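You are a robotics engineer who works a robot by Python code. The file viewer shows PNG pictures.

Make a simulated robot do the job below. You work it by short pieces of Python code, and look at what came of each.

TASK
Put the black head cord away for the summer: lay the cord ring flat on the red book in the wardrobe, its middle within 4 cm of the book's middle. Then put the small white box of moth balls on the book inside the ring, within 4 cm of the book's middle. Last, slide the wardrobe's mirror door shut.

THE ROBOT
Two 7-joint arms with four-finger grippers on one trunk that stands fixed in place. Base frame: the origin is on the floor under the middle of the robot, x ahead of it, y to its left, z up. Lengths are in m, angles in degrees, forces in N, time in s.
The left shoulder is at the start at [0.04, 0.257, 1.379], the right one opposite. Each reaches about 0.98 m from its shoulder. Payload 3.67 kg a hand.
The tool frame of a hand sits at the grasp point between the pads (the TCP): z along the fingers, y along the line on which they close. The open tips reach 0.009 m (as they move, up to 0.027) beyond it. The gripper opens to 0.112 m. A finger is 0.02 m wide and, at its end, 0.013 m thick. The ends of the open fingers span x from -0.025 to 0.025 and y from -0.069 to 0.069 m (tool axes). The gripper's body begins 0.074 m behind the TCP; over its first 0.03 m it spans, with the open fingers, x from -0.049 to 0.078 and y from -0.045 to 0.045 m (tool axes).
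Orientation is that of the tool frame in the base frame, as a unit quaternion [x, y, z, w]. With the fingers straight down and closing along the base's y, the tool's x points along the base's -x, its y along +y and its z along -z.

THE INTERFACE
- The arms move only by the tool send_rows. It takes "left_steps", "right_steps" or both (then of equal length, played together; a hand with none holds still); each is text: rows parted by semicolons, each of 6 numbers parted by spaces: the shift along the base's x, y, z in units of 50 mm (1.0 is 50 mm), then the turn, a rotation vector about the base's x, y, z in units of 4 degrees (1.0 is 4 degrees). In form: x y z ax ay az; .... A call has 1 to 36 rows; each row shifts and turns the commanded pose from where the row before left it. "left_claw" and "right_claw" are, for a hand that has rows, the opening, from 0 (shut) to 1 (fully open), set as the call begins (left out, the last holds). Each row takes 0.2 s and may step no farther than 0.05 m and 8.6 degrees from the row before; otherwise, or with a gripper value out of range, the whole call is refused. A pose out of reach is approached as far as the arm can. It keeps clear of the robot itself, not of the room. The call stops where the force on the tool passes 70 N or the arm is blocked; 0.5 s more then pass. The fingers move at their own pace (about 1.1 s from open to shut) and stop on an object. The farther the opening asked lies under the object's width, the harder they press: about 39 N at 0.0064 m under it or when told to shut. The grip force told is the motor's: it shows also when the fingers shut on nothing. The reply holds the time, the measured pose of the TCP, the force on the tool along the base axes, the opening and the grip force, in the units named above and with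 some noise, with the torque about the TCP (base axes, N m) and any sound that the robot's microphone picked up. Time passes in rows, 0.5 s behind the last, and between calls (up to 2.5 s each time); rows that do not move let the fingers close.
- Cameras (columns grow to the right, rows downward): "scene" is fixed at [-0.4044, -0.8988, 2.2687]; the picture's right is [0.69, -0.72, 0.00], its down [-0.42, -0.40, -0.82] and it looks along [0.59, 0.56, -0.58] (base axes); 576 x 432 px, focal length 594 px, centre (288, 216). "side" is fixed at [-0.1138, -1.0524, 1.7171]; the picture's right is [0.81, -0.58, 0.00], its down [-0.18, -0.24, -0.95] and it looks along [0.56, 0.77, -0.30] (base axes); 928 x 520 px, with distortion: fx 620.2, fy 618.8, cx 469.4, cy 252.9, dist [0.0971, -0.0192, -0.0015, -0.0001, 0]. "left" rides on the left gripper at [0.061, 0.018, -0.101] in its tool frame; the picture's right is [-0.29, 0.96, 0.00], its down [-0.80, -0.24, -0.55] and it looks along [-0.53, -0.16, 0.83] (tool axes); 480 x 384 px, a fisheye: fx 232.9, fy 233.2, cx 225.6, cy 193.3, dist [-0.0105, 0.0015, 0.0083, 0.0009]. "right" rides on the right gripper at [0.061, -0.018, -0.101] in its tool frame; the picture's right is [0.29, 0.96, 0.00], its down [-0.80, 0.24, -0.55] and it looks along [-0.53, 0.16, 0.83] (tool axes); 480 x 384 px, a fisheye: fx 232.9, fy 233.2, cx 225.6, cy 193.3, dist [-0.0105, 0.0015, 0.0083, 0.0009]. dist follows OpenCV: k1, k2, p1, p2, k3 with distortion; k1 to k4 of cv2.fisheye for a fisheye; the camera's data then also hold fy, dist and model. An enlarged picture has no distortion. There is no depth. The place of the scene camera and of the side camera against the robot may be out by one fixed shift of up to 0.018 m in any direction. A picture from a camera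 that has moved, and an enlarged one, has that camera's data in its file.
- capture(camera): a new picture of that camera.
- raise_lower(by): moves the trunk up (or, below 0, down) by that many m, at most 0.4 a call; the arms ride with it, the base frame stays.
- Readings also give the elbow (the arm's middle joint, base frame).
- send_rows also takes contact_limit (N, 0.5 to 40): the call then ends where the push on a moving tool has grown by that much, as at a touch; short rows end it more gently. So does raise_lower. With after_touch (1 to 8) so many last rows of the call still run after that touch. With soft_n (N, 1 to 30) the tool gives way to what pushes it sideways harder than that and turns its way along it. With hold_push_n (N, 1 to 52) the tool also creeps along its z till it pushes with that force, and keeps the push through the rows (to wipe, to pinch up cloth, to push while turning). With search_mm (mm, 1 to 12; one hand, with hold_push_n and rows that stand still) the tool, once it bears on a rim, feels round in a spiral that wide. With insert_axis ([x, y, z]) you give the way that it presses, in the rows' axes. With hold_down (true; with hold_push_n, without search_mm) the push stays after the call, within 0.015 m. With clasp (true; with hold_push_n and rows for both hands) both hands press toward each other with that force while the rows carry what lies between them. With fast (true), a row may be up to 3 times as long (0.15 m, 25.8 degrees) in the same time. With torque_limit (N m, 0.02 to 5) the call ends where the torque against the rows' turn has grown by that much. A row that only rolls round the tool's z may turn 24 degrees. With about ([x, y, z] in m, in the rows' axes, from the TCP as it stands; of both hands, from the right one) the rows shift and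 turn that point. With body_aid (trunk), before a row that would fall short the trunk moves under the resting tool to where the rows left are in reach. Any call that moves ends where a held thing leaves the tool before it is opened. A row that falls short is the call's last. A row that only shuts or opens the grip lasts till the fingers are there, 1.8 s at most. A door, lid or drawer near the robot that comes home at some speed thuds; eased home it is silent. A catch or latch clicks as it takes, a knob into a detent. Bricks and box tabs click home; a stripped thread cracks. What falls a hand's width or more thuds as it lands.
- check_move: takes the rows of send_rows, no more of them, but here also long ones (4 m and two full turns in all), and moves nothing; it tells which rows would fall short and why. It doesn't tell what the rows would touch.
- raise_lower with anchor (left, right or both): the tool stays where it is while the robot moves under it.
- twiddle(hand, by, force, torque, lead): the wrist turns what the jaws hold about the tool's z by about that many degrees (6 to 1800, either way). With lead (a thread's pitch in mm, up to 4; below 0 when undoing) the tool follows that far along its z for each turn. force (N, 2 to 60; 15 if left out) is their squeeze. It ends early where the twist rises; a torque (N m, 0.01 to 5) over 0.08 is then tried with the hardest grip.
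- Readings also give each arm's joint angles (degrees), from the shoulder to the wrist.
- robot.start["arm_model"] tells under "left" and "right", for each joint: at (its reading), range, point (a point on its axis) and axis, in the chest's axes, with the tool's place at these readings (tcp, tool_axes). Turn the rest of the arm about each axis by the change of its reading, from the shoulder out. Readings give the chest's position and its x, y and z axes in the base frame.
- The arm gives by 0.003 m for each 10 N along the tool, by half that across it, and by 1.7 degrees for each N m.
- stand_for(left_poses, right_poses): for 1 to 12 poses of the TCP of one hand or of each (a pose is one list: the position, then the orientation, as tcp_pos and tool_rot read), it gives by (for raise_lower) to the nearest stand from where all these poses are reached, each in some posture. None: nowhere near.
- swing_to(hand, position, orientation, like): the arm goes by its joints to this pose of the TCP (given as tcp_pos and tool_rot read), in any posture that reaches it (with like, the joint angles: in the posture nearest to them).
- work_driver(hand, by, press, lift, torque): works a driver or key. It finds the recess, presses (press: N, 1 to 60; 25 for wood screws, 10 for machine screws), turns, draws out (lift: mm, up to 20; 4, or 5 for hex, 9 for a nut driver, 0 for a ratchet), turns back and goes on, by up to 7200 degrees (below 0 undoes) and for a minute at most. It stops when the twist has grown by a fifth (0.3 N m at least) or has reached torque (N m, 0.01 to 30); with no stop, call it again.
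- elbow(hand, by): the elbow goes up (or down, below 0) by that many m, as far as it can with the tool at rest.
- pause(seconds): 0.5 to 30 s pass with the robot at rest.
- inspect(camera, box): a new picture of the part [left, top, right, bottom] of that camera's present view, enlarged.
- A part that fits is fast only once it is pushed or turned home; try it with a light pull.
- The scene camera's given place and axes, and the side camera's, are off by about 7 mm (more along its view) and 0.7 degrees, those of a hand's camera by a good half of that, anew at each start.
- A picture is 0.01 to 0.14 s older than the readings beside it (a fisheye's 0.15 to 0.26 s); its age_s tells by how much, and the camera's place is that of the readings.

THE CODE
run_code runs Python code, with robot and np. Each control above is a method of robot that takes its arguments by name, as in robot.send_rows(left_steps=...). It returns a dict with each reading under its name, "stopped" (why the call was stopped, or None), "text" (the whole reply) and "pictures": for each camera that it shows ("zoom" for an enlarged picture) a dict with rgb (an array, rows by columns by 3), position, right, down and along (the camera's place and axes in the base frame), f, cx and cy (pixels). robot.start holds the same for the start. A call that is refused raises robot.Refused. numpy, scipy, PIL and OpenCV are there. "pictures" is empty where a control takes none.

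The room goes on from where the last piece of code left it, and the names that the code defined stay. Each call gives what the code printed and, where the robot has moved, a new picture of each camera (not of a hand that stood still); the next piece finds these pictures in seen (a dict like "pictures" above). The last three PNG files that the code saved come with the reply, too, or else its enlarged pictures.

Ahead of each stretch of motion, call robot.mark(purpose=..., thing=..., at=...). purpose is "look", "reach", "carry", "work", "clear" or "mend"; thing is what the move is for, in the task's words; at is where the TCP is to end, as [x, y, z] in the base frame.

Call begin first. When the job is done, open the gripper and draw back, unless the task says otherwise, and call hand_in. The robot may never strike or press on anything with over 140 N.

Request:
begin()

```text
The code runs in /workdir/runs/start0.
clock: 0.0
left_tcp_pos: [0.3325, 0.1129, 1.6725]
left_tool_rot: [-0.001, 1.0, 0.0, -0.001]
left_wrist_force: [-0.5, -0.5, 0.1]
left_ft_torque: [-0.01, -0.01, 0.01]
left_finger_gap: 0.1121
left_grasp_force: 0.0
left_joint angles: [169.1, 27.3, -116.0, 83.4, -23.9, 114.8, -125.4]
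left_elbow: [0.1154, 0.3907, 1.6974]
right_tcp_pos: [0.3078, -0.1722, 1.6355]
right_tool_rot: [0.0, 1.0, 0.0, -0.001]
right_wrist_force: [0.1, 0.5, -0.3]
right_ft_torque: [-0.03, -0.01, -0.01]
right_finger_gap: 0.1117
right_grasp_force: 0.1
right_joint angles: [-3.2, 142.9, 57.0, 96.3, -24.0, 112.6, -127.6]
right_elbow: [0.0716, -0.4487, 1.6723]
trunk travel left (down, up): [-0.499, 0.015]
chest position: [0.0043, -0.0007, 1.3834]
chest axes: [[1.0, -0.0002, -0.0026], [0.0002, 1.0, 0.0003], [0.0026, -0.0003, 1.0]]
at 0 s; pictures: scene, right, left, side
```

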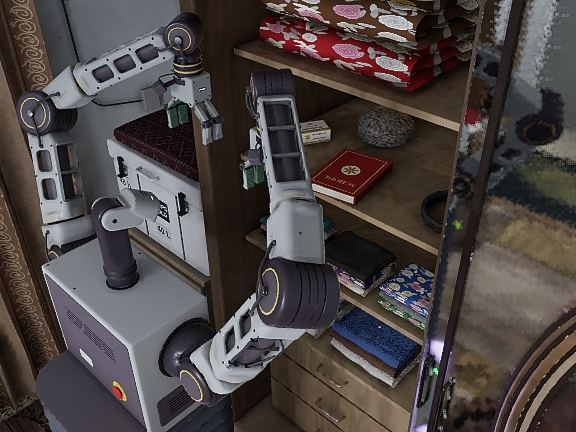

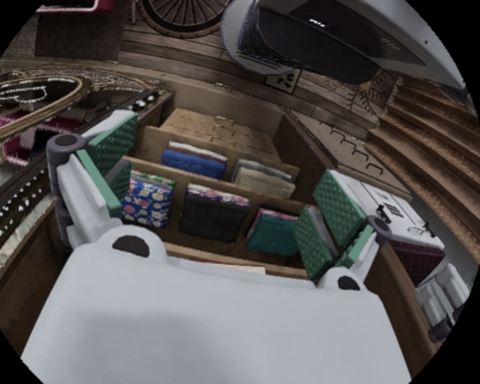

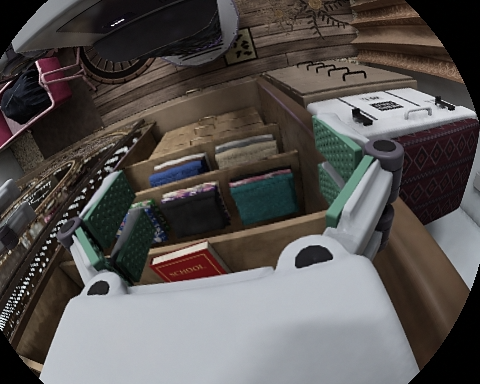

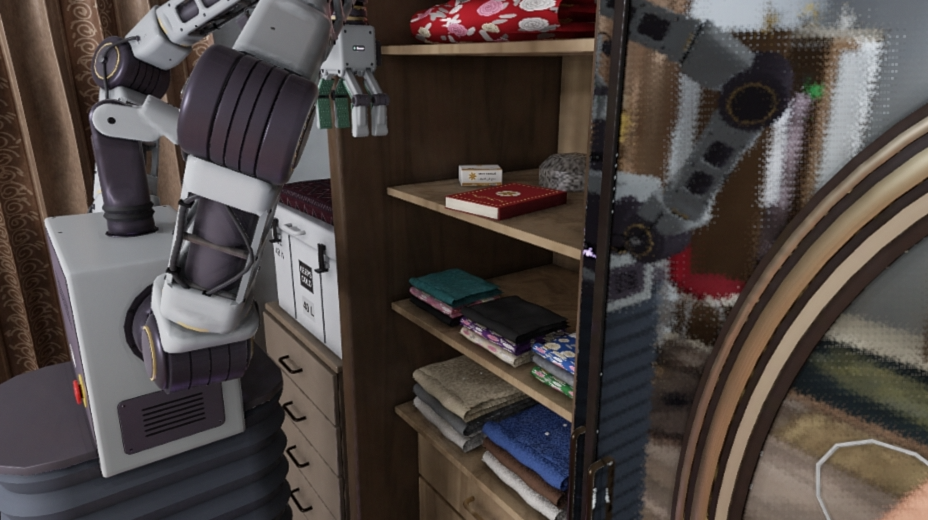

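```python
import json
print({k:v for k,v in robot.start.items() if k not in ('pictures','text')})
for k,p in robot.start['pictures'].items():
    print(k,{a:(b if a!='rgb' else b.shape) for a,b in p.items()})
z1=robot.inspect(camera='scene',box=[280,90,480,240])
z2=robot.inspect(camera='side',box=[420,130,620,260])
z3=robot.inspect(camera='scene',box=[370,260,560,432])
for z in (z1,z2,z3):
    print({a:(b if a!='rgb' else b.shape) for a,b in z['pictures']['zoom'].items()})
```

```text
{'stopped': None, 'clock': 0.0, 'left_tcp_pos': [0.3325, 0.1129, 1.6725], 'left_tool_rot': [-0.001, 1.0, 0.0, -0.001], 'left_wrist_force': [-0.5, -0.5, 0.1], 'left_ft_torque': [-0.01, -0.01, 0.01], 'left_finger_gap': 0.1121, 'left_grasp_force': 0.0, 'left_joint angles': [169.1, 27.3, -116.0, 83.4, -23.9, 114.8, -125.4], 'left_elbow': [0.1154, 0.3907, 1.6974], 'right_tcp_pos': [0.3078, -0.1722, 1.6355], 'right_tool_rot': [0.0, 1.0, 0.0, -0.001], 'right_wrist_force': [0.1, 0.5, -0.3], 'right_ft_torque': [-0.03, -0.01, -0.01], 'right_finger_gap': 0.1117, 'right_grasp_force': 0.1, 'right_joint angles': [-3.2, 142.9, 57.0, 96.3, -24.0, 112.6, -127.6], 'right_elbow': [0.0716, -0.4487, 1.6723], 'trunk travel left (down, up)': [-0.499, 0.015], 'chest position': [0.0043, -0.0007, 1.3834], 'chest axes': [[1.0, -0.0002, -0.0026], [0.0002, 1.0, 0.0003], [0.0026, -0.0003, 1.0]], 'arm_model': {'left': {'at': [169.12, 27.32, -116.04, 83.37, -23.94, 114.79, -125.39], 'range': [[-66.0, 170.0], [-23.0, 147.0], [-147.0, 147.0], [2.0, 144.0], [-164.0, 164.0], [-115.0, 115.0], [-172.0, 172.0]], 'point': [[0.0364, 0.1815, -0.004], [0.0364, 0.257, -0.0041], [0.0539, 0.3054, 0.088], [0.111, 0.3925, 0.3132], [0.1814, 0.3157, 0.394], [0.3237, 0.1147, 0.5087], [0.3239, 0.1146, 0.4537]], 'axis': [[0.0, -1.0, 0.0003],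 [-0.9825, 0.0001, 0.1861], [-0.1654, -0.4592, -0.8728], [0.8452, 0.39, -0.3653], [-0.5238, 0.7398, -0.4222], [0.8154, 0.5789, 0.0027], [-0.004, 0.001, 1.0]], 'slides': [False, False, False, False, False, False, False], 'tcp': [0.3246, 0.1145, 0.2872], 'tool_axes': [[-1.0, 0.0003, -0.004], [0.0003, 1.0, -0.001], [0.004, -0.001, -1.0]]}, 'right': {'at': [-3.19, 142.88, 57.01, 96.31, -24.03, 112.57, -127.64], 'range': [[-66.0, 170.0], [-23.0, 147.0], [-147.0, 147.0], [2.0, 144.0], [-164.0, 164.0], [-115.0, 115.0], [-172.0, 172.0]], 'point': [[0.0364, -0.1807, -0.0039], [0.0364, -0.2561, -0.0039], [0.0409, -0.3197, 0.0801], [0.0698, -0.4465, 0.2914], [0.145, -0.37, 0.3681], [0.2979, -0.1714, 0.4729], [0.2981, -0.1714, 0.4179]], 'axis': [[0.0, -1.0, 0.0003], [-0.9986, 0.0, 0.0531], [0.0423, -0.6032, 0.7965], [-0.8202, 0.4343, 0.3725], [0.5624, 0.7312, 0.386], [-0.7917, 0.6108, -0.0035], [0.0042, -0.0003, -1.0]], 'slides': [False, False, False, False, False, False, False], 'tcp': [0.2988, -0.1714, 0.2514], 'tool_axes': [[-1.0, 0.0002, -0.0042], [0.0002, 1.0, -0.0003], [0.0042, -0.0003, -1.0]]}}}
scene {'position': array([-0.4044, -0.8988,  2.2687]), 'right': array([ 0.6904, -0.7235,  0.    ]), 'down': array([-0.4168, -0.3978, -0.8173]), 'along': array([ 0.5913,  0.5642, -0.5762]), 'f': 593.5, 'cx': 288.0, 'cy': 216.0, 'age_s': 0.019, 'rgb': (432, 576, 3)}
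right {'position': array([ 0.2459, -0.1901,  1.7389]), 'right': array([-0.2867,  0.958 ,  0.001 ]), 'down': array([0.7983, 0.2384, 0.5531]), 'along': array([ 0.5296,  0.1594, -0.8331]), 'f': 232.9, 'cx': 225.6, 'cy': 193.3, 'fy': 233.2, 'dist': array([-0.0105,  0.0015,  0.0083,  0.0009]), 'model': 'fisheye', 'age_s': 0.173, 'rgb': (384, 480, 3)}
left {'position': array([0.2721, 0.1327, 1.7731]), 'right': array([ 2.884e-01,  9.576e-01, -2.000e-04]), 'down': array([ 0.7974, -0.24  ,  0.5538]), 'along': array([ 0.5302, -0.1598, -0.8327]), 'f': 232.9, 'cx': 225.6, 'cy': 193.3, 'fy': 233.2, 'dist': array([-0.0105,  0.0015,  0.0083,  0.0009]), 'model': 'fisheye', 'age_s': 0.206, 'rgb': (384, 480, 3)}
side {'position': array([-0.1138, -1.0524,  1.7171]), 'right': array([ 0.8116, -0.5842,  0.    ]), 'down': array([-0.1759, -0.2444, -0.9536]), 'along': array([ 0.5571,  0.7739, -0.3011]), 'f': 620.2, 'cx': 469.4, 'cy': 252.9, 'fy': 618.8, 'dist': array([ 0.0971, -0.0192, -0.0015, -0.0001,  0.    ]), 'model': 'radial', 'age_s': 0.02, 'rgb': (520, 928, 3)}
{'position': array([-0.4044, -0.8988,  2.2687]), 'right': array([ 0.6904, -0.7235,  0.    ]), 'down': array([-0.4168, -0.3978, -0.8173]), 'along': array([ 0.5913,  0.5642, -0.5762]), 'f': 1709.2, 'cx': 23.0, 'cy': 362.9, 'age_s': 0.019, 'rgb': (432, 576, 3)}
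{'position': array([-0.1138, -1.0524,  1.7171]), 'right': array([ 0.8116, -0.5842,  0.    ]), 'down': array([-0.1759, -0.2444, -0.9536]), 'along': array([ 0.5571,  0.7739, -0.3011]), 'f': 2480.1, 'cx': 263.2, 'cy': 489.9, 'age_s': 0.02, 'rgb': (518, 928, 3)}
{'position': array([-0.4044, -0.8988,  2.2687]), 'right': array([ 0.6904, -0.7235,  0.    ]), 'down': array([-0.4168, -0.3978, -0.8173]), 'along': array([ 0.5913,  0.5642, -0.5762]), 'f': 1490.5, 'cx': -147.3, 'cy': -110.5, 'age_s': 0.019, 'rgb': (432, 576, 3)}
at 0 s; pictures: 002_zoom.png, 003_zoom.png, 004_zoom.png
```

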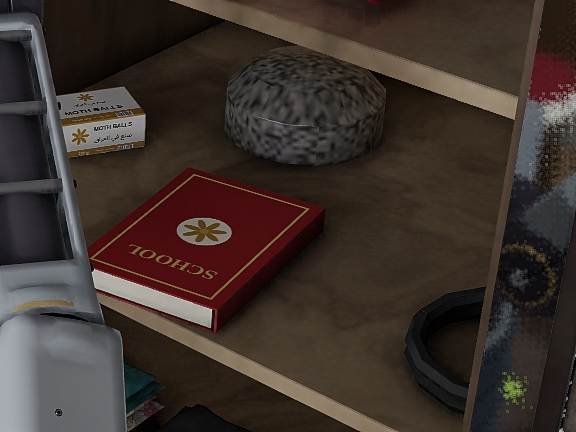

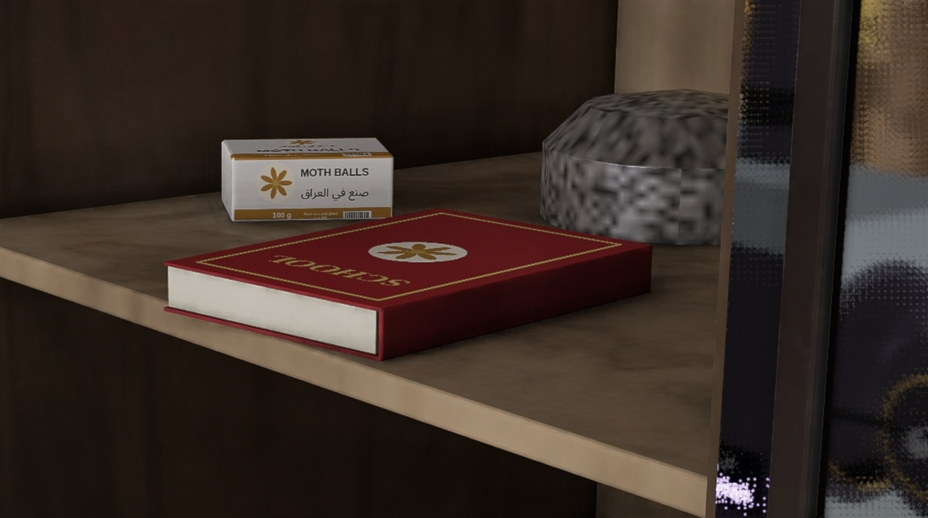

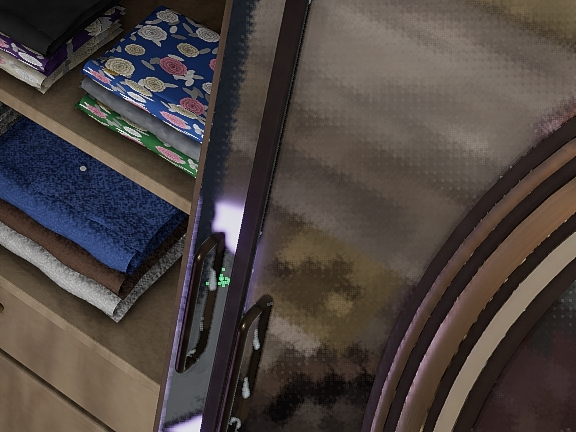

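```python
import cv2
from PIL import Image
from scipy.spatial.transform import Rotation as R
def ray(p,u,v):
    m=p.get('model')
    if m=='fisheye':
        K=np.array([[p['f'],0,p['cx']],[0,p['fy'],p['cy']],[0,0,1.]])
        xy=cv2.fisheye.undistortPoints(np.array([[[u,v]]],float),K,np.array(p['dist'],float))[0,0]
    elif m=='radial':
        K=np.array([[p['f'],0,p['cx']],[0,p['fy'],p['cy']],[0,0,1.]])
        xy=cv2.undistortPoints(np.array([[[u,v]]],float),K,np.array(p['dist'],float))[0,0]
    else:
        xy=np.array([(u-p['cx'])/p['f'],(v-p['cy'])/p.get('fy',p['f'])])
    d=xy[0]*np.array(p['right'])+xy[1]*np.array(p['down'])+np.array(p['along'])
    return np.array(p['position'],float),d/np.linalg.norm(d)
def proj(p,X):
    X=np.atleast_2d(np.array(X,float))-p['position']
    c=np.stack([X@p['right'],X@p['down'],X@p['along']],1)
    m=p.get('model')
    if m=='fisheye':
        r=np.hypot(c[:,0],c[:,1]);th=np.arctan2(r,c[:,2]);k=p['dist']
        td=th*(1+k[0]*th**2+k[1]*th**4+k[2]*th**6+k[3]*th**8)
        return np.stack([p['f']*td*c[:,0]/r+p['cx'],p['fy']*td*c[:,1]/r+p['cy']],1)
    if m=='radial':
        K=np.array([[p['f'],0,p['cx']],[0,p['fy'],p['cy']],[0,0,1.]])
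        return cv2.projectPoints(c,np.zeros(3),np.zeros(3),K,np.array(p['dist'],float))[0][:,0]
    return np.stack([p['f']*c[:,0]/c[:,2]+p['cx'],p.get('fy',p['f'])*c[:,1]/c[:,2]+p['cy']],1)
def tri(*obs):
    A=np.zeros((3,3));b=np.zeros(3);rs=[]
    for p,u,v in obs:
        o,d=ray(p,u,v);M=np.eye(3)-np.outer(d,d);A+=M;b+=M@o;rs.append((o,M))
    X=np.linalg.solve(A,b)
    return X.round(4),[round(float(np.linalg.norm(M@(X-o))),4) for o,M in rs]
def onpl(p,u,v,ax,val):
    o,d=ray(p,u,v);return (o+d*(val-o[ax])/d[ax]).round(4)
Z1,Z2,Z3=[z['pictures']['zoom'] for z in (z1,z2,z3)]
S0=robot.start['pictures']
print('book far left',tri((Z1,190,167),(Z2,440,208)))
print('book far right',tri((Z1,325,208),(Z2,652,244)))
print('book near right',tri((Z1,217,311),(Z2,383,308)))
print('book near right bot',tri((Z1,217,334),(Z2,383,360)))
print('book logo',tri((Z1,202,231),(Z2,418,252)))
print('box front right top',tri((Z1,146,113),(Z2,393,155)))
print('box front right bot',tri((Z1,145,146),(Z2,392,218)))
print('box back right top',tri((Z1,125,87),(Z2,376,138)))
z4=robot.inspect(camera='side',box=[540,400,660,520]);Z4=z4['pictures']['zoom']
z5=robot.inspect(camera='scene',box=[390,165,490,255]);Z5=z5['pictures']['zoom']
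z6=robot.inspect(camera='right',box=[0,40,200,260]);Z6=z6['pictures']['zoom']
```

```text
book far left (array([0.7863, 0.0164, 1.4488]), [0.0066, 0.0066])
book far right (array([ 0.8124, -0.1275,  1.4491]), [0.0063, 0.0063])
book near right (array([ 0.5993, -0.1664,  1.4512]), [0.0058, 0.0058])
book near right bot (array([ 0.6   , -0.1671,  1.4265]), [0.0065, 0.0065])
book logo (array([ 0.6992, -0.0697,  1.4487]), [0.0058, 0.0058])
box front right top (array([0.8238, 0.1061, 1.4628]), [0.0068, 0.0068])
box front right bot (array([0.8238, 0.1058, 1.4246]), [0.0071, 0.0071])
box back right top (array([0.8542, 0.1611, 1.4628]), [0.0069, 0.0069])
at 0 s; pictures: 005_zoom.png, 006_zoom.png, 007_zoom.png
```

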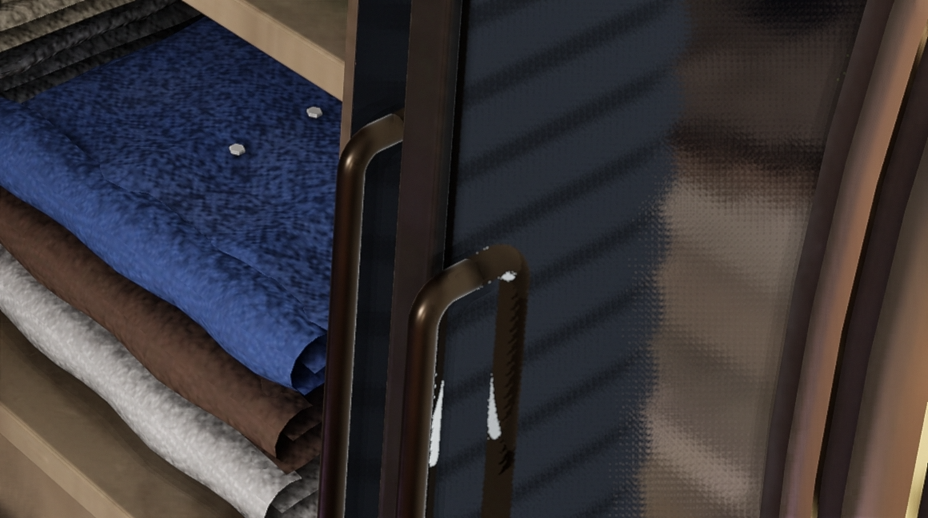

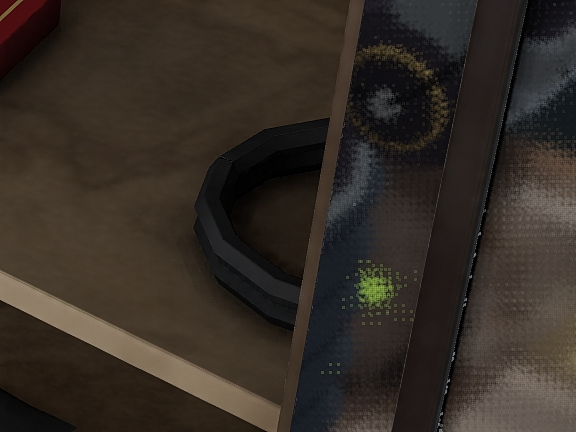

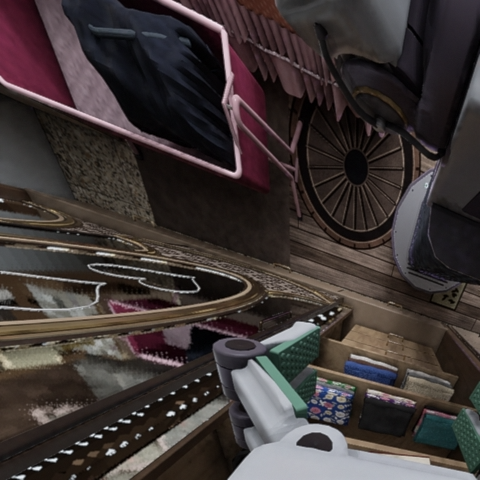

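```python
z7=robot.inspect(camera='scene',box=[190,0,540,260]);Z7=z7['pictures']['zoom']
z8=robot.inspect(camera='side',box=[300,0,700,290]);Z8=z8['pictures']['zoom']
z9=robot.inspect(camera='left',box=[100,190,300,330]);Z9=z9['pictures']['zoom']
print('handle rear top',tri((Z3,209,240),(Z4,355,150)))
print('handle front top',tri((Z3,251,312),(Z4,425,305)))
for uv in [(226,158),(196,210),(215,275),(270,130),(300,330),(328,120),(230,215),(300,275),(325,165)]:
    print(uv,onpl(Z5,*uv,2,1.425),onpl(Z5,*uv,2,1.445))
print('shelf edge',onpl(Z5,0,272,2,1.425),onpl(Z5,280,407,2,1.425),onpl(Z2,0,248,2,1.425),onpl(Z2,707,479,2,1.425))
```

```text
handle rear top (array([ 0.5217, -0.4699,  1.1652]), [0.0155, 0.0155])
handle front top (array([ 0.4786, -0.5438,  1.1627]), [0.0142, 0.0142])
(226, 158) [ 0.7676 -0.2763  1.425 ] [ 0.7398 -0.2911  1.445 ]
(196, 210) [ 0.7145 -0.2922  1.425 ] [ 0.688  -0.3065  1.445 ]
(215, 275) [ 0.6718 -0.3316  1.425 ] [ 0.6463 -0.345   1.445 ]
(270, 130) [ 0.8078 -0.2784  1.425 ] [ 0.7791 -0.2931  1.445 ]
(300, 330) [ 0.6611 -0.3876  1.425 ] [ 0.6359 -0.3997  1.445 ]
(328, 120) [ 0.8385 -0.2959  1.425 ] [ 0.809  -0.3102  1.445 ]
(230, 215) [ 0.7229 -0.3076  1.425 ] [ 0.6961 -0.3216  1.445 ]
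(300, 275) [ 0.7015 -0.3627  1.425 ] [ 0.6753 -0.3754  1.445 ]
(325, 165) [ 0.7984 -0.3184  1.425 ] [ 0.7698 -0.3321  1.445 ]
shelf edge [ 0.5987 -0.2512  1.425 ] [ 0.6015 -0.4134  1.425 ] [0.5714 0.1544 1.425 ] [ 0.5779 -0.3928  1.425 ]
at 0 s; pictures: 008_zoom.png, 009_zoom.png, 010_zoom.png
```

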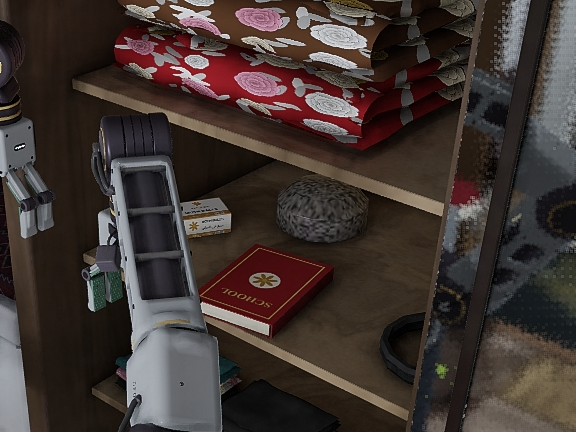

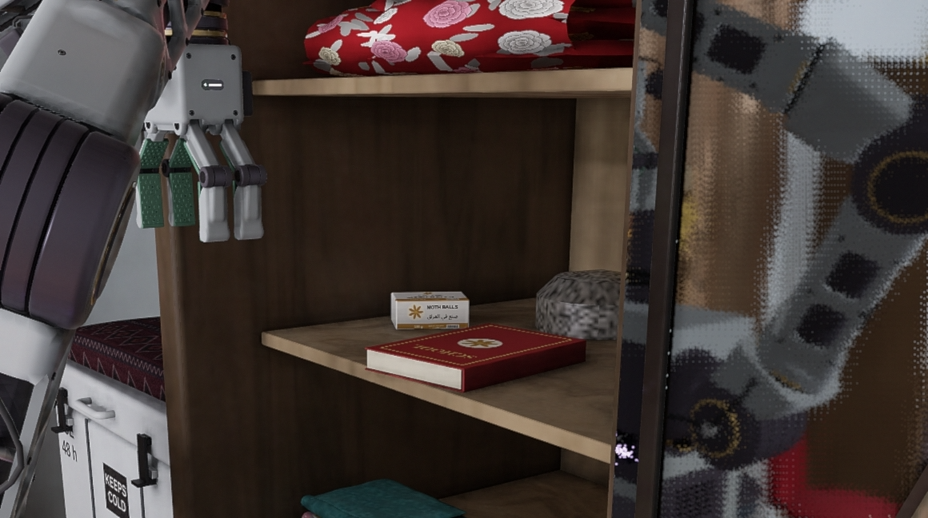

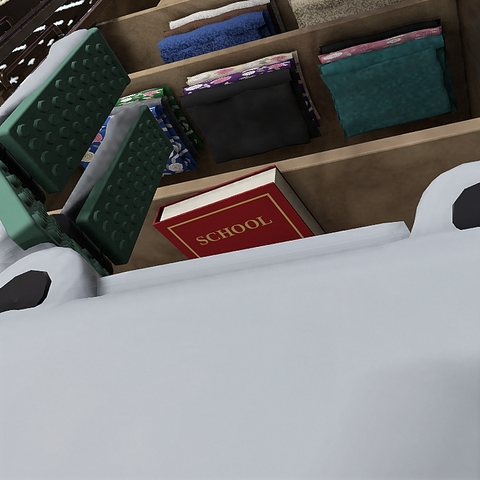

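```python
def zoom(cam,box):
    return robot.inspect(camera=cam,box=box)['pictures']['zoom']
A1=zoom('scene',[180,30,330,142])
A2=zoom('scene',[220,140,340,260])
A3=zoom('side',[300,20,480,150])
print('upper shelf',tri((Z7,72,79),(Z8,253,81)),tri((Z7,73,89),(Z8,253,95)))
print('mid shelf',tri((Z7,84,252),(Z8,262,332)))
print('book',tri((Z1,217,311),(Z2,383,308),(Z9,154,224)),tri((Z2,165,263),(Z9,274,183)))
for c in ('scene','side'):
    for h in ('left','right'):
        print(c,h,proj(S0[c],robot.start[h+'_tcp_pos']))
```

```text
upper shelf (array([0.5839, 0.2428, 1.7375]), [0.0041, 0.0041]) (array([0.5832, 0.2417, 1.7214]), [0.0048, 0.0048])
mid shelf (array([0.5847, 0.2406, 1.4257]), [0.0077, 0.0077])
book (array([ 0.6136, -0.1545,  1.4465]), [0.0062, 0.0091, 0.007]) (array([ 5.8700e-01, -1.0000e-03,  1.4483e+00]), [0.0083, 0.0083])
scene left [[189.87502756 118.26595946]]
scene right [[271.13067879 182.06898346]]
side left [[297.08251327  79.64173431]]
side right [[354.96905675 112.49260679]]
at 0 s; pictures: 011_zoom.png, 012_zoom.png, 013_zoom.png
```

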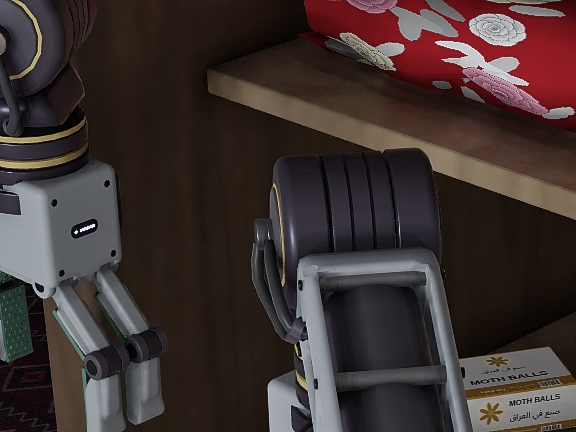

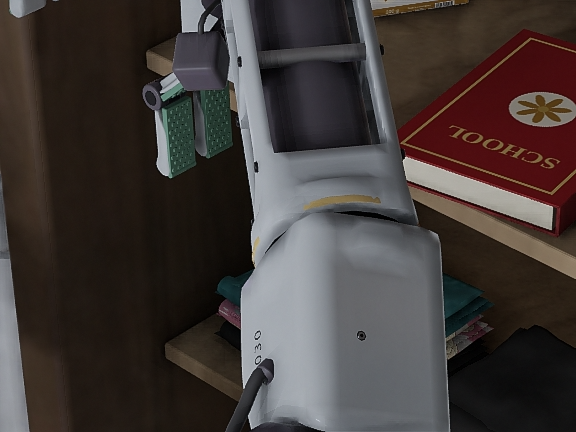

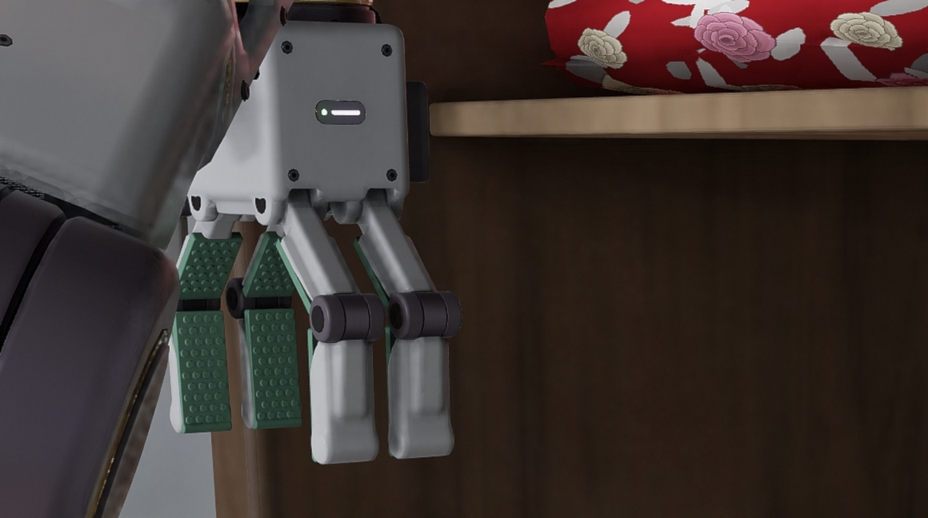

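```python
from scipy.optimize import least_squares
def corr(p,c):
    q=dict(p);Rm=R.from_rotvec(c[3:]).as_matrix()
    q['position']=np.array(p['position'])+c[:3]
    for k in('right','down','along'):q[k]=Rm@np.array(p[k])
    return q
def corr_hand(p,c):
    B=np.stack([p['right'],p['down'],p['along']],1)
    return p,B
rt=np.array(robot.start['right_tcp_pos']);lt=np.array(robot.start['left_tcp_pos'])
known=[('side',A3,186,432,rt+[-.025,.056,-.009]),('side',A3,231,430,rt+[-.005,.056,-.009]),('side',A3,257,428,rt+[.005,.056,-.009]),('side',A3,301,426,rt+[.025,.056,-.009]),
('side',A3,322,463,rt+[-.025,-.068,-.009]),('side',A3,454,454,rt+[.025,-.068,-.009]),
('scene',A2,171,178,rt+[-.025,.056,-.009]),('scene',A2,196,164,rt+[-.005,.056,-.009]),('scene',A2,208,158,rt+[.005,.056,-.009]),('scene',A2,233,145,rt+[.025,.056,-.009]),
('scene',A1,135,425,lt+[.005,-.068,-.009]),('scene',A1,164,411,lt+[.025,-.068,-.009])]
for c,p,u,v,X in known: print(c,(u,v),proj(p,X).round(0))
feats={
'bk_fl':[('scene',Z1,190,167),('side',Z2,440,208)],
'bk_fr':[('scene',Z1,325,208),('side',Z2,652,244)],
'bk_nr':[('scene',Z1,217,311),('side',Z2,383,308),('left',Z9,154,224)],
'bk_nrb':[('scene',Z1,217,334),('side',Z2,383,360)],
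'bk_nl':[('side',Z2,165,263),('left',Z9,274,183)],
'logo':[('scene',Z1,202,231),('side',Z2,418,252)],
'bx_frt':[('scene',Z1,146,113),('side',Z2,393,155)],
'bx_frb':[('scene',Z1,145,146),('side',Z2,392,218)],
'bx_brt':[('scene',Z1,125,87),('side',Z2,376,138)],
'up_t':[('scene',A1,207,68),('side',A3,431,102)],
'up_b':[('scene',A1,208,93),('side',A3,431,136)],
'mid_t':[('scene',A2,146,51),('side',Z8,262,332)],
'low_t':[('scene',A2,165,344),('side',S0['side'],391,303)],
'ball':[('scene',Z3,83,168),('side',Z4,237,149)],
}
def fixp(name,p,C):
    if name in('scene','side'):return corr(p,C[name])
    # hand cameras: correction kept in the camera's own axes
    B=np.stack([p['right'],p['down'],p['along']],1) if 'B' not in p else p['B']
    return corr(p,np.r_[B@C[name][:3],B@C[name][3:]])
def camB(p): return np.stack([p['right'],p['down'],p['along']],1)
Z9['B']=camB(S0['left']);Z6['B']=camB(S0['right'])
names=['scene','side','left','right']
def bundle(feats,known):
    keys=list(feats);X0=np.array([tri(*[o[1:] for o in feats[k]])[0] for k in keys])
    def un(x):
        C={n:x[6*i:6*i+6] for i,n in enumerate(names)};return C,x[24:27],x[27:].reshape(-1,3)
    def res(x):
        C,s,X=un(x);r=[s/0.01]
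        for n in names:
            if n in('scene','side'): r+= [(C[n][:3]-s)/0.005,C[n][3:]/np.radians(.5)]
            else: r+= [C[n][:3]/0.003,C[n][3:]/np.radians(.3)]
        for k,Xk in zip(keys,X):
            for n,p,u,v in feats[k]:
                sg=max(1.0,p['f']*0.001) if n in('scene','side') else max(1.0,p['f']*0.003)
                r.append((proj(fixp(n,p,C),Xk)[0]-[u,v])/sg)
        for n,p,u,v,Xk in known:
            r.append((proj(fixp(n,p,C),Xk)[0]-[u,v])/(p['f']*0.003))
        return np.concatenate(r)
    s=least_squares(res,np.r_[np.zeros(27),X0.ravel()],loss='soft_l1',x_scale=0.01)
    C,sh,X=un(s.x);print('cost',s.cost,'max',np.abs(s.fun).max())
    return C,dict(zip(keys,X.round(4)))
C,P=bundle(feats,known)
for n in names:print(n,C[n][:3].round(4),np.degrees(C[n][3:]).round(2))
for k in P:print(k,P[k])
```

```text
side (186, 432) [[201. 384.]]
side (231, 430) [[249. 381.]]
side (257, 428) [[273. 380.]]
side (301, 426) [[319. 377.]]
side (322, 463) [[345. 411.]]
side (454, 454) [[471. 402.]]
scene (171, 178) [[156. 146.]]
scene (196, 164) [[181. 133.]]
scene (208, 158) [[194. 126.]]
scene (233, 145) [[219. 113.]]
scene (135, 425) [[120. 387.]]
scene (164, 411) [[146. 376.]]
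cost 5.088384952115471 max 1.546802047816904
scene [0.003  0.0025 0.0182] [0.45 0.35 0.08]
side [0.0086 0.0062 0.0152] [ 0.04 -0.17 -0.11]
left [-0.0005  0.0016 -0.0009] [-0.19 -0.08 -0.07]
right [-0.  0. -0.] [-0. -0.  0.]
bk_fl [0.8012 0.0341 1.4613]
bk_fr [ 0.8243 -0.1139  1.4625]
bk_nr [ 0.613  -0.1495  1.4624]
bk_nrb [ 0.613  -0.1509  1.4382]
bk_nl [ 0.588  -0.002   1.4624]
logo [ 0.713  -0.0531  1.4611]
bx_frt [0.8399 0.1255 1.4754]
bx_frb [0.8404 0.1259 1.4364]
bx_brt [0.8711 0.1816 1.4753]
up_t [0.6005 0.2655 1.7545]
up_b [0.6005 0.2665 1.7365]
mid_t [0.5999 0.2658 1.4356]
low_t [0.5998 0.2665 1.1358]
ball [ 0.7213 -0.1936  0.9539]
at 0 s; pictures: none, as the robot has not moved
```

```python
def F(n,p):return fixp(n,p,C)
print('handle rear top',tri((F('scene',Z3),209,240),(F('side',Z4),355,150)))
print('handle front top',tri((F('scene',Z3),251,312),(F('side',Z4),425,305)))
for uv in [(226,158),(196,210),(215,275),(270,130),(300,330),(328,120),(230,215),(300,275),(325,165)]:
    print(uv,onpl(F('scene',Z5),*uv,2,1.436),onpl(F('scene',Z5),*uv,2,1.46))
# vertical edges: intersect in plan
def vline(a,b):
    out=[]
    for (p,u,v) in (a,b):
        o,d=ray(p,u,v);out.append((o[:2],d[:2]))
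    t=np.linalg.solve(np.stack([out[0][1],-out[1][1]],1),out[1][0]-out[0][0])
    return (out[0][0]+t[0]*out[0][1]).round(4)
sc,sd=F('scene',Z3),F('side',Z4)
print('rear door left edge',vline((F('scene',Z5),316,216),(F('side',Z2),722,300)))
print('rear door face left edge',vline((F('scene',Z5),329,216),(F('side',Z2),730,300)))
print('front door left edge',vline((F('scene',Z5),436,216),(F('side',Z2),787,300)))
print('rear handle',vline((sc,193,300),(sd,342,350)))
print('front handle',vline((sc,237,380),(sd,417,420)))
print('left panel',vline((F('scene',A2),22,300),(F('side',Z8),180,400)),vline((F('scene',A2),3,300),(F('side',Z8),167,400)))
B1=zoom('scene',[400,320,480,432]);B2=zoom('side',[555,415,625,520]);B3=zoom('scene',[290,105,350,150]);B4=zoom('side',[450,155,515,195])
```

```text
handle rear top (array([ 0.5363, -0.4536,  1.1699]), [0.0079, 0.0079])
handle front top (array([ 0.4925, -0.5286,  1.1673]), [0.0065, 0.0065])
(226, 158) [ 0.7713 -0.262   1.436 ] [ 0.7382 -0.2799  1.46  ]
(196, 210) [ 0.7182 -0.2779  1.436 ] [ 0.6866 -0.2953  1.46  ]
(215, 275) [ 0.6752 -0.3176  1.436 ] [ 0.6448 -0.3339  1.46  ]
(270, 130) [ 0.8114 -0.2642  1.436 ] [ 0.7772 -0.2821  1.46  ]
(300, 330) [ 0.6641 -0.3742  1.436 ] [ 0.634  -0.3889  1.46  ]
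(328, 120) [ 0.8418 -0.2821  1.436 ] [ 0.8067 -0.2994  1.46  ]
(230, 215) [ 0.7264 -0.2935  1.436 ] [ 0.6946 -0.3105  1.46  ]
(300, 275) [ 0.7046 -0.3492  1.436 ] [ 0.6734 -0.3646  1.46  ]
(325, 165) [ 0.8015 -0.3047  1.436 ] [ 0.7676 -0.3214  1.46  ]
rear door left edge [ 0.5463 -0.4302]
rear door face left edge [ 0.5419 -0.4382]
front door left edge [ 0.4992 -0.5034]
rear handle [ 0.5165 -0.4634]
front handle [ 0.4678 -0.5437]
left panel [0.5192 0.3611] [0.5019 0.3653]
at 0 s; pictures: 015_zoom.png, 016_zoom.png, 017_zoom.png
```

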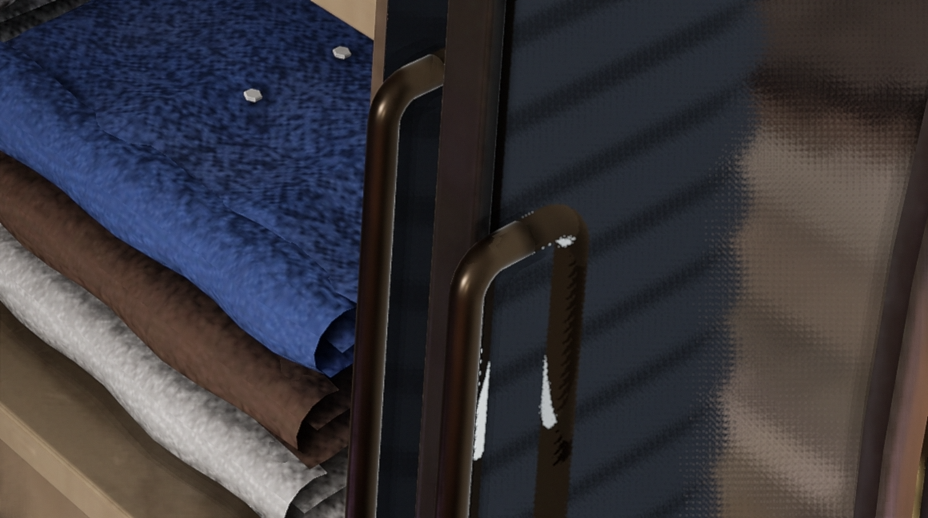

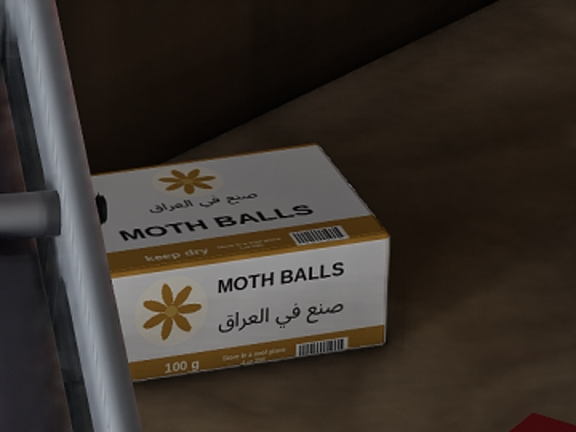

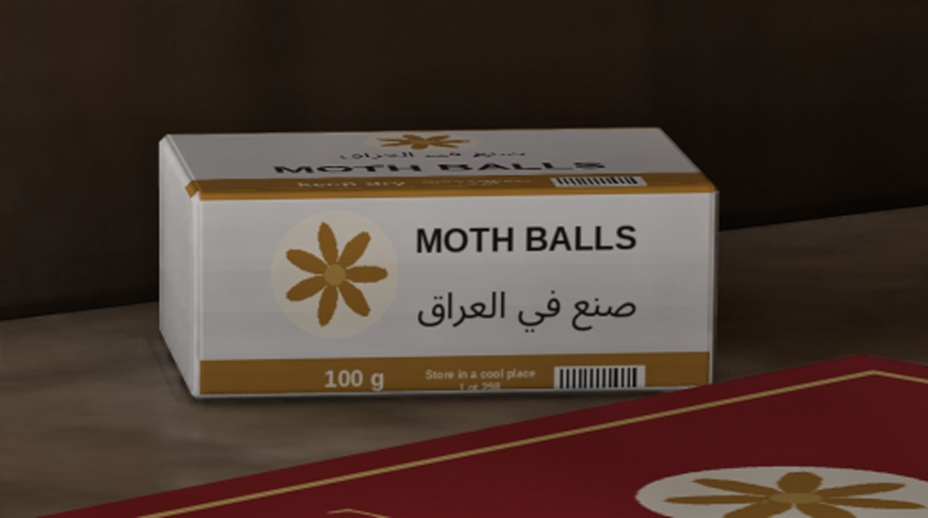

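```python
b3,b4=F('scene',B3),F('side',B4)
print(tri((b3,390,233),(b4,719,192)),tri((b3,386,346),(b4,714,392)),tri((b3,318,143),(b4,662,127)),tri((b3,169,311),(b4,335,275)),tri((b3,186,181),(b4,420,142)))
for uv in [(198,196),(163,134),(719,192),(662,127)]: print(uv,onpl(b4,*uv,2,1.4755))
for uv in [(198,398),(160,333),(714,392)]: print(uv,onpl(b4,*uv,2,1.436))
print('left panel',onpl(F('scene',A2),22,300,1,.266),onpl(F('side',Z8),180,400,1,.266),onpl(F('side',Z8),167,400,1,.266))
AM=robot.start['arm_model']
def fk(h,q,chest=None):
    m=AM[h];Rm=np.eye(3);t=np.zeros(3);pts=[]
    for i in range(7):
        a=np.array(m['axis'][i]);a/=np.linalg.norm(a);p=np.array(m['point'][i])
        pts.append(Rm@p+t)
        Ri=R.from_rotvec(a*np.radians(q[i]-m['at'][i])).as_matrix()
        t=Rm@(p-Ri@p)+t;Rm=Rm@Ri
    c=np.array(chest if chest is not None else robot.start['chest position']);CA=np.array(robot.start['chest axes']).T
    return c+CA@(Rm@m['tcp']+t),CA@Rm@np.array(m['tool_axes']).T,np.array(pts)@CA.T+c
for h in('left','right'):print(fk(h,AM[h]['at']))
def ik(h,p,Rt,q0,chest=None,w=1e-4):
    rg=np.array(AM[h]['range']);q0=np.clip(q0,rg[:,0]+.01,rg[:,1]-.01)
    def r(q):
        a,b,_=fk(h,q,chest)
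        return np.r_[a-p,0.2*R.from_matrix(b@Rt.T).as_rotvec(),w*np.radians(q-q0)*10]
    s=least_squares(r,q0,bounds=(rg[:,0],rg[:,1]))
    return s.x,np.linalg.norm(s.fun[:6])
R0=R.from_quat([0,1,0,0]).as_matrix()
def ori(tilt,yaw=0,roll=0):
    return R.from_euler('z',yaw,degrees=True).as_matrix()@R.from_euler('y',-tilt,degrees=True).as_matrix()@R0@R.from_euler('z',roll,degrees=True).as_matrix()
print(ori(35).round(2))
```

```text
(array([0.843 , 0.1284, 1.473 ]), [0.0001, 0.0001]) (array([0.8403, 0.1258, 1.4354]), [0.0002, 0.0002]) (array([0.8733, 0.1843, 1.4748]), [0.0001, 0.0001]) (array([0.7781, 0.1622, 1.4589]), [0.0002, 0.0002]) (array([0.824 , 0.1971, 1.4749]), [0.0, 0.0])
(198, 196) [0.7519 0.1693 1.4755]
(163, 134) [0.7867 0.2304 1.4755]
(719, 192) [0.8337 0.1169 1.4755]
(662, 127) [0.871  0.1812 1.4755]
(198, 398) [0.7562 0.1755 1.436 ]
(160, 333) [0.7876 0.2329 1.436 ]
(714, 392) [0.839 0.124 1.436]
left panel [0.4496 0.266  1.2649] [0.477  0.266  1.3607] [0.4592 0.266  1.3635]
(array([0.32966962, 0.11364892, 1.66979039]), array([[-1.00001034e+00,  4.97400000e-04,  1.39980000e-03],
       [ 5.01200000e-04,  1.00000024e+00, -7.00800000e-04],
       [-1.39991000e-03, -7.00780000e-04, -1.00001070e+00]]), array([[0.0407259 , 0.18079392, 1.37935981],
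       [0.04074074, 0.25629395, 1.37928246],
       [0.05848988, 0.30466282, 1.47135148],
       [0.11619282, 0.39168384, 1.69642915],
       [0.18678754, 0.31484552, 1.77702307],
       [0.32934556, 0.11378265, 1.89129279],
       [0.32940254, 0.11369911, 1.83629224]]))
(array([ 0.30371936, -0.17223518,  1.6339717 ]), array([[-1.00001088e+00,  3.99220000e-04,  1.59994000e-03],
       [ 4.01260000e-04,  1.00000005e+00, -8.40000000e-07],
       [-1.59994000e-03, -5.20000000e-07, -1.00001101e+00]]), array([[ 0.04065372, -0.18140611,  1.37935115],
       [ 0.04063864, -0.25680611,  1.37932853],
       [ 0.04534432, -0.32043221,  1.46329775],
       [ 0.07476834, -0.44730138,  1.67448457],
       [ 0.15018306, -0.37083943,  1.751012  ],
       [ 0.30339526, -0.17230145,  1.85547404],
       [ 0.30345226, -0.17228499,  1.80047352]]))
[[-0.82  0.    0.57]
 [ 0.    1.    0.  ]
 [-0.57  0.   -0.82]]
at 0 s; pictures: none, as the robot has not moved
```

```python
np.set_printoptions(suppress=True,linewidth=160,precision=3)
def path_ik(h,p0,Ra,q,p1,Rb,n=20,chest=None,rv=None):
    rv=R.from_matrix(Rb@Ra.T).as_rotvec() if rv is None else rv
    for s in np.linspace(0,1,n+1)[1:]:
        q,e=ik(h,p0+(np.array(p1)-p0)*s,R.from_rotvec(rv*s).as_matrix()@Ra,q,chest)
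    return q,e
qr=np.array(AM['right']['at']);ql=np.array(AM['left']['at'])
for roll in(0,90,-90,179,-179):
    q,e=path_ik('right',rt,R0,qr,[.735,-.29,1.476],ori(45,0,roll));print('R',roll,q,round(e,4),fk('right',q)[2][3])
for roll in(0,179,-179):
    q,e=path_ik('left',lt,R0,ql,[.81,.18,1.476],ori(45,-8,roll));print('L',roll,q,round(e,4),fk('left',q)[2][3])
def rows_between(p0,Ra,p1,Rb,n):
    d=(np.array(p1)-p0)/n/0.05;rv=np.degrees(R.from_matrix(Rb@Ra.T).as_rotvec())/n/4
    return ';'.join([' '.join('%.4f'%x for x in np.r_[d,rv])]*n)
r=robot.check_move(right_steps=rows_between(rt,R0,[.735,-.29,1.476],ori(45),12));print(r)
r=robot.check_move(left_steps=rows_between(lt,R0,[.81,.18,1.476],ori(45,-8),12));print(r)
```

```text
R 0 [ -32.475  141.425   42.137   85.744  -74.022   51.765 -142.646] 0.0 [ 0.216 -0.459  1.61 ]
R 90 [-27.262 146.992  32.329  85.755 -64.633  45.956 -55.542] 0.0 [ 0.204 -0.434  1.637]
R -90 [ -18.404  147.      17.767  106.045 -121.538   21.693 -172.   ] 0.0866 [ 0.165 -0.44   1.654]
R 179 [-27.268 147.     32.335  85.744 -64.627  45.959  33.456] 0.0 [ 0.204 -0.434  1.637]
R -179 [ -17.172  147.       9.196   93.039 -164.     -24.543 -172.   ] 0.1942 [ 0.159 -0.444  1.654]
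L 0 [ 133.553   23.717 -128.709   65.688  -66.776   51.078 -152.487] 0.0 [0.295 0.374 1.593]
L 179 [ 141.331   15.604 -147.      65.669  -45.254   43.045   21.101] 0.0 [0.276 0.334 1.63 ]
L -179 [ 141.331   15.604 -147.      65.668  -45.254   43.045   19.101] 0.0 [0.276 0.334 1.63 ]
{'stopped': None, 'text': 'every row is in reach', 'every row is in reach': '', 'pictures': {}}
{'stopped': None, 'text': 'every row is in reach', 'every row is in reach': '', 'pictures': {}}
at 0 s; pictures: scene, side
```

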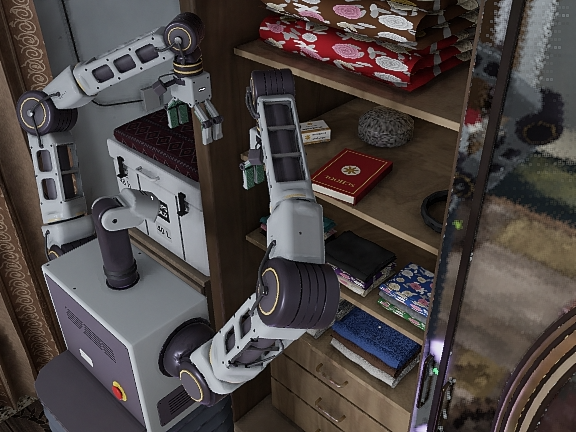

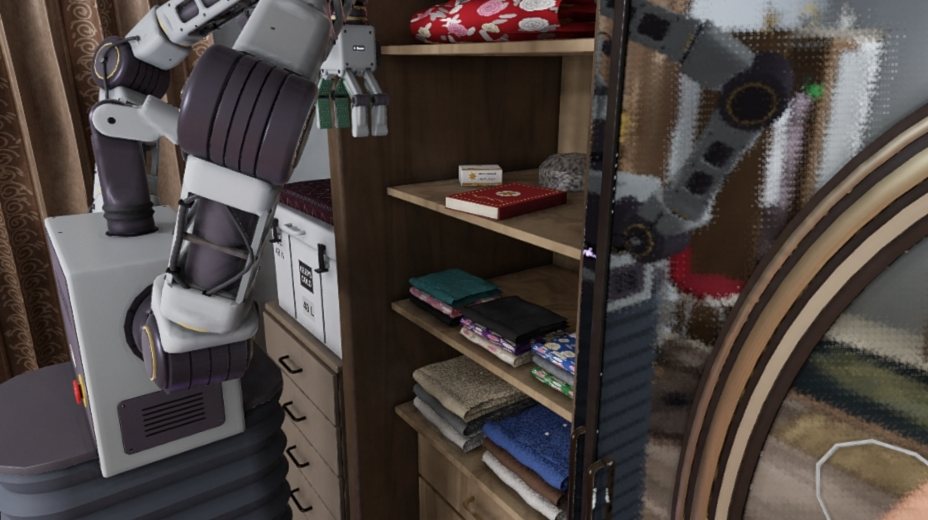

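```python
rng=np.random.default_rng(0)
def sols(h,p,Rt,n=150,chest=None):
    rg=np.array(AM[h]['range']);out=[]
    for i in range(n):
        q,e=ik(h,np.array(p),Rt,rng.uniform(rg[:,0],rg[:,1]),chest,w=1e-5)
        if e<1e-3:out.append(q)
    return out
def wallclear(h,q,chest=None):
    t,Rt,pts=fk(h,q,chest);S=np.linspace(0,1,30)[:,None]
    seg=np.vstack([pts[4]+(pts[5]-pts[4])*S,pts[3]+(pts[4]-pts[3])*S])
    dx=np.maximum(0.45-seg[:,0],0);dy=np.maximum(.266-seg[:,1],0)
    return np.hypot(dx,dy).min()
ss=sols('left',[.812,.18,1.476],ori(45,-8,180))
ss.sort(key=lambda q:q[0])
last=None
for q in ss:
    if q[4]>90 or q[4]<-90: pass
    e=fk('left',q)[2][3]
    print(q.round(0),e,round(wallclear('left',q),3))
```

```text
[ 78. -12.   9.  65.  -9. -97. 172.] [0.385 0.189 1.339] 0.064
[ 78. -12.   9.  65.  -9. -97. 172.] [0.385 0.189 1.339] 0.064
[ 78. -12.   9.  65.  -9. -97. 172.] [0.385 0.189 1.339] 0.064
[ 78. -12.   9.  65.  -9. -97. 172.] [0.385 0.189 1.339] 0.064
[ 78. -12.   9.  65.  -9. -97. 172.] [0.385 0.189 1.339] 0.064
[ 78. -12.   9.  65.  -9. -97. 172.] [0.385 0.189 1.339] 0.064
[ 78. -13.  11.  65. -11. -97. 171.] [0.384 0.182 1.34 ] 0.064
[  79.    4.  -13.   65. -164.   96.    6.] [0.391 0.271 1.341] 0.006
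[  79.    4.  -13.   65. -164.   96.    6.] [0.391 0.271 1.341] 0.006
[  79.    4.  -13.   65. -164.   96.    6.] [0.391 0.271 1.341] 0.006
[  79.    4.  -13.   65. -164.   96.    6.] [0.391 0.271 1.341] 0.006
[ 79. -15.  14.  65. -15. -97. 169.] [0.381 0.172 1.343] 0.064
[ 79. -16.  15.  65. 164.  96. -12.] [0.381 0.168 1.344] 0.064
[ 79. -16.  15.  65. 164.  96. -12.] [0.381 0.168 1.344] 0.064
[  79.    6.  -17.   65.   20.  -96. -172.] [0.391 0.284 1.345] 0.0
[ 80. -18.  18.  65. -19. -96. 167.] [0.378 0.158 1.348] 0.064
[  80.    8.  -20.   65. -157.   95.    9.] [0.39  0.293 1.348] 0.0
[  80.    9.  -21.   65.   24.  -95. -170.] [0.39  0.297 1.349] 0.0
[ 81. -22.  25.  65. -26. -94. 163.] [0.373 0.139 1.357] 0.064
[ 81. -22.  26.  65. 153.  94. -17.] [0.372 0.135 1.359] 0.064
[  81.   12.  -26.   65.   30.  -93. -167.] [0.388 0.313 1.357] 0.0
[ 82. -23.  27.  65. 152.  94. -18.] [0.371 0.133 1.361] 0.064
[ 82. -23.  27.  65. 152.  94. -18.] [0.371 0.133 1.361] 0.064
[ 82. -23.  27.  65. -28. -94. 162.] [0.371 0.133 1.361] 0.064
[ 82. -23.  27.  65. 152.  94. -18.] [0.371 0.133 1.361] 0.064
[ 82. -23.  27.  65. 152.  94. -18.] [0.371 0.133 1.361] 0.064
[ 82. -23.  27.  65. 152.  94. -18.] [0.371 0.133 1.361] 0.064
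[ 82. -23.  27.  65. 152.  94. -18.] [0.371 0.133 1.361] 0.064
[ 82. -23.  27.  65. 152.  94. -18.] [0.371 0.133 1.361] 0.064
[ 82. -23.  27.  65. 152.  94. -18.] [0.371 0.133 1.361] 0.064
[ 82. -23.  27.  65. -28. -94. 162.] [0.371 0.133 1.361] 0.064
[ 82. -23.  27.  65. -28. -94. 162.] [0.371 0.133 1.361] 0.064
[ 82. -23.  27.  65. -28. -94. 162.] [0.371 0.133 1.361] 0.064
[ 82. -23.  27.  65. -28. -94. 162.] [0.371 0.133 1.361] 0.064
[ 82. -23.  27.  65. -28. -94. 162.] [0.371 0.133 1.361] 0.064
[ 82. -23.  27.  65. -28. -94. 162.] [0.371 0.133 1.361] 0.064
[  82.   13.  -29.   65.   32.  -93. -166.] [0.387 0.32  1.361] 0.0
[  82.   13.  -29.   65. -148.   93.   14.] [0.387 0.321 1.361] 0.0
[  87.   20.  -42.   65.   44.  -88. -161.] [0.38  0.353 1.386] 0.0
[  90.   22.  -48.   65.   50.  -86. -158.] [0.375 0.367 1.4  ] 0.0
[  91.   23.  -50.   65.   52.  -85. -158.] [0.374 0.371 1.405] 0.0
[  93.   25.  -55.   65.   56.  -83. -156.] [0.37  0.379 1.416] 0.0
[  95.   26.  -59.   65. -121.   81.   25.] [0.366 0.385 1.426] 0.0
[  96.   26.  -60.   65. -120.   81.   25.] [0.365 0.386 1.429] 0.0
[  99.   28.  -66.   65. -116.   79.   26.] [0.36  0.393 1.442] 0.0
[  99.   28.  -66.   65. -116.   79.   27.] [0.36  0.393 1.443] 0.0
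[ 103.   29.  -73.   65. -111.   76.   28.] [0.353 0.399 1.46 ] 0.0
[ 104.   29.  -76.   65.   71.  -75. -152.] [0.351 0.4   1.466] 0.0
[ 104.   29.  -76.   65. -109.   74.   28.] [0.351 0.4   1.467] 0.0
[ 107.   30.  -81.   65.   75.  -72. -151.] [0.346 0.403 1.479] 0.0
[ 108.   30.  -83.   65. -104.   72.   29.] [0.344 0.403 1.484] 0.0
[ 110.   30.  -85.   65.   78.  -71. -151.] [0.342 0.404 1.49 ] 0.0
[ 111.   30.  -87.   65. -100.   70.   30.] [0.34  0.404 1.494] 0.0
[ 111.   30.  -87.   65.   80.  -70. -150.] [0.34  0.404 1.495] 0.0
[ 112.   30.  -90.   65.   81.  -69. -150.] [0.337 0.404 1.501] 0.0
[115.  30. -95.  65. -95.  66.  30.] [0.332 0.404 1.514] 0.0
[115.  30. -95.  65. -95.  66.  30.] [0.332 0.404 1.514] 0.0
[ 116.   30.  -97.   65.   86.  -66. -150.] [0.33  0.404 1.517] 0.0
[116.  30. -97.  65. -93.  65.  30.] [0.33  0.403 1.519] 0.0
[117.  30. -99.  65. -92.  65.  30.] [0.328 0.403 1.522] 0.0
[118.  30. -99.  65. -92.  64.  30.] [0.328 0.403 1.524] 0.0
[ 119.   30. -101.   65.  -90.   64.   30.] [0.326 0.402 1.528] 0.0
[ 120.   29. -103.   65.  -89.   63.   30.] [0.323 0.401 1.533] 0.0
[ 121.   29. -105.   65.  -87.   62.   30.] [0.322 0.4   1.538] 0.0
[ 121.   29. -105.   65.  -87.   62.   30.] [0.321 0.4   1.538] 0.0
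[ 122.   29. -107.   65.   94.  -61. -150.] [0.32  0.399 1.541] 0.0
[ 122.   29. -108.   65.  -85.   61.   30.] [0.319 0.398 1.544] 0.0
[ 123.   28. -109.   65.   96.  -60. -150.] [0.317 0.397 1.548] 0.0
[ 124.   28. -110.   65.  -83.   59.   30.] [0.316 0.396 1.55 ] 0.0
[ 125.   28. -112.   65.  -82.   59.   30.] [0.315 0.395 1.554] 0.0
[ 125.   28. -112.   65.   99.  -59. -150.] [0.314 0.394 1.555] 0.0
[ 126.   28. -114.   65.  -80.   58.   30.] [0.313 0.393 1.558] 0.0
[ 130.   26. -122.   65.  -73.   54.   29.] [0.304 0.383 1.578] 0.0
[ 141.   15. -147.   65.  -45.   43.   20.] [0.278 0.332 1.629] 0.0
[ 141.   15. -147.   65.  -45.   43.   20.] [0.278 0.332 1.629] 0.0
[ 141.   15. -147.   65.  -45.   43.   20.] [0.278 0.332 1.629] 0.0
[ 141.   15. -147.   65.  -45.   43.   20.] [0.278 0.332 1.629] 0.0
[ 141.   15. -147.   65.  -45.   43.   20.] [0.278 0.332 1.629] 0.0
at 0 s; pictures: none, as the robot has not moved
```

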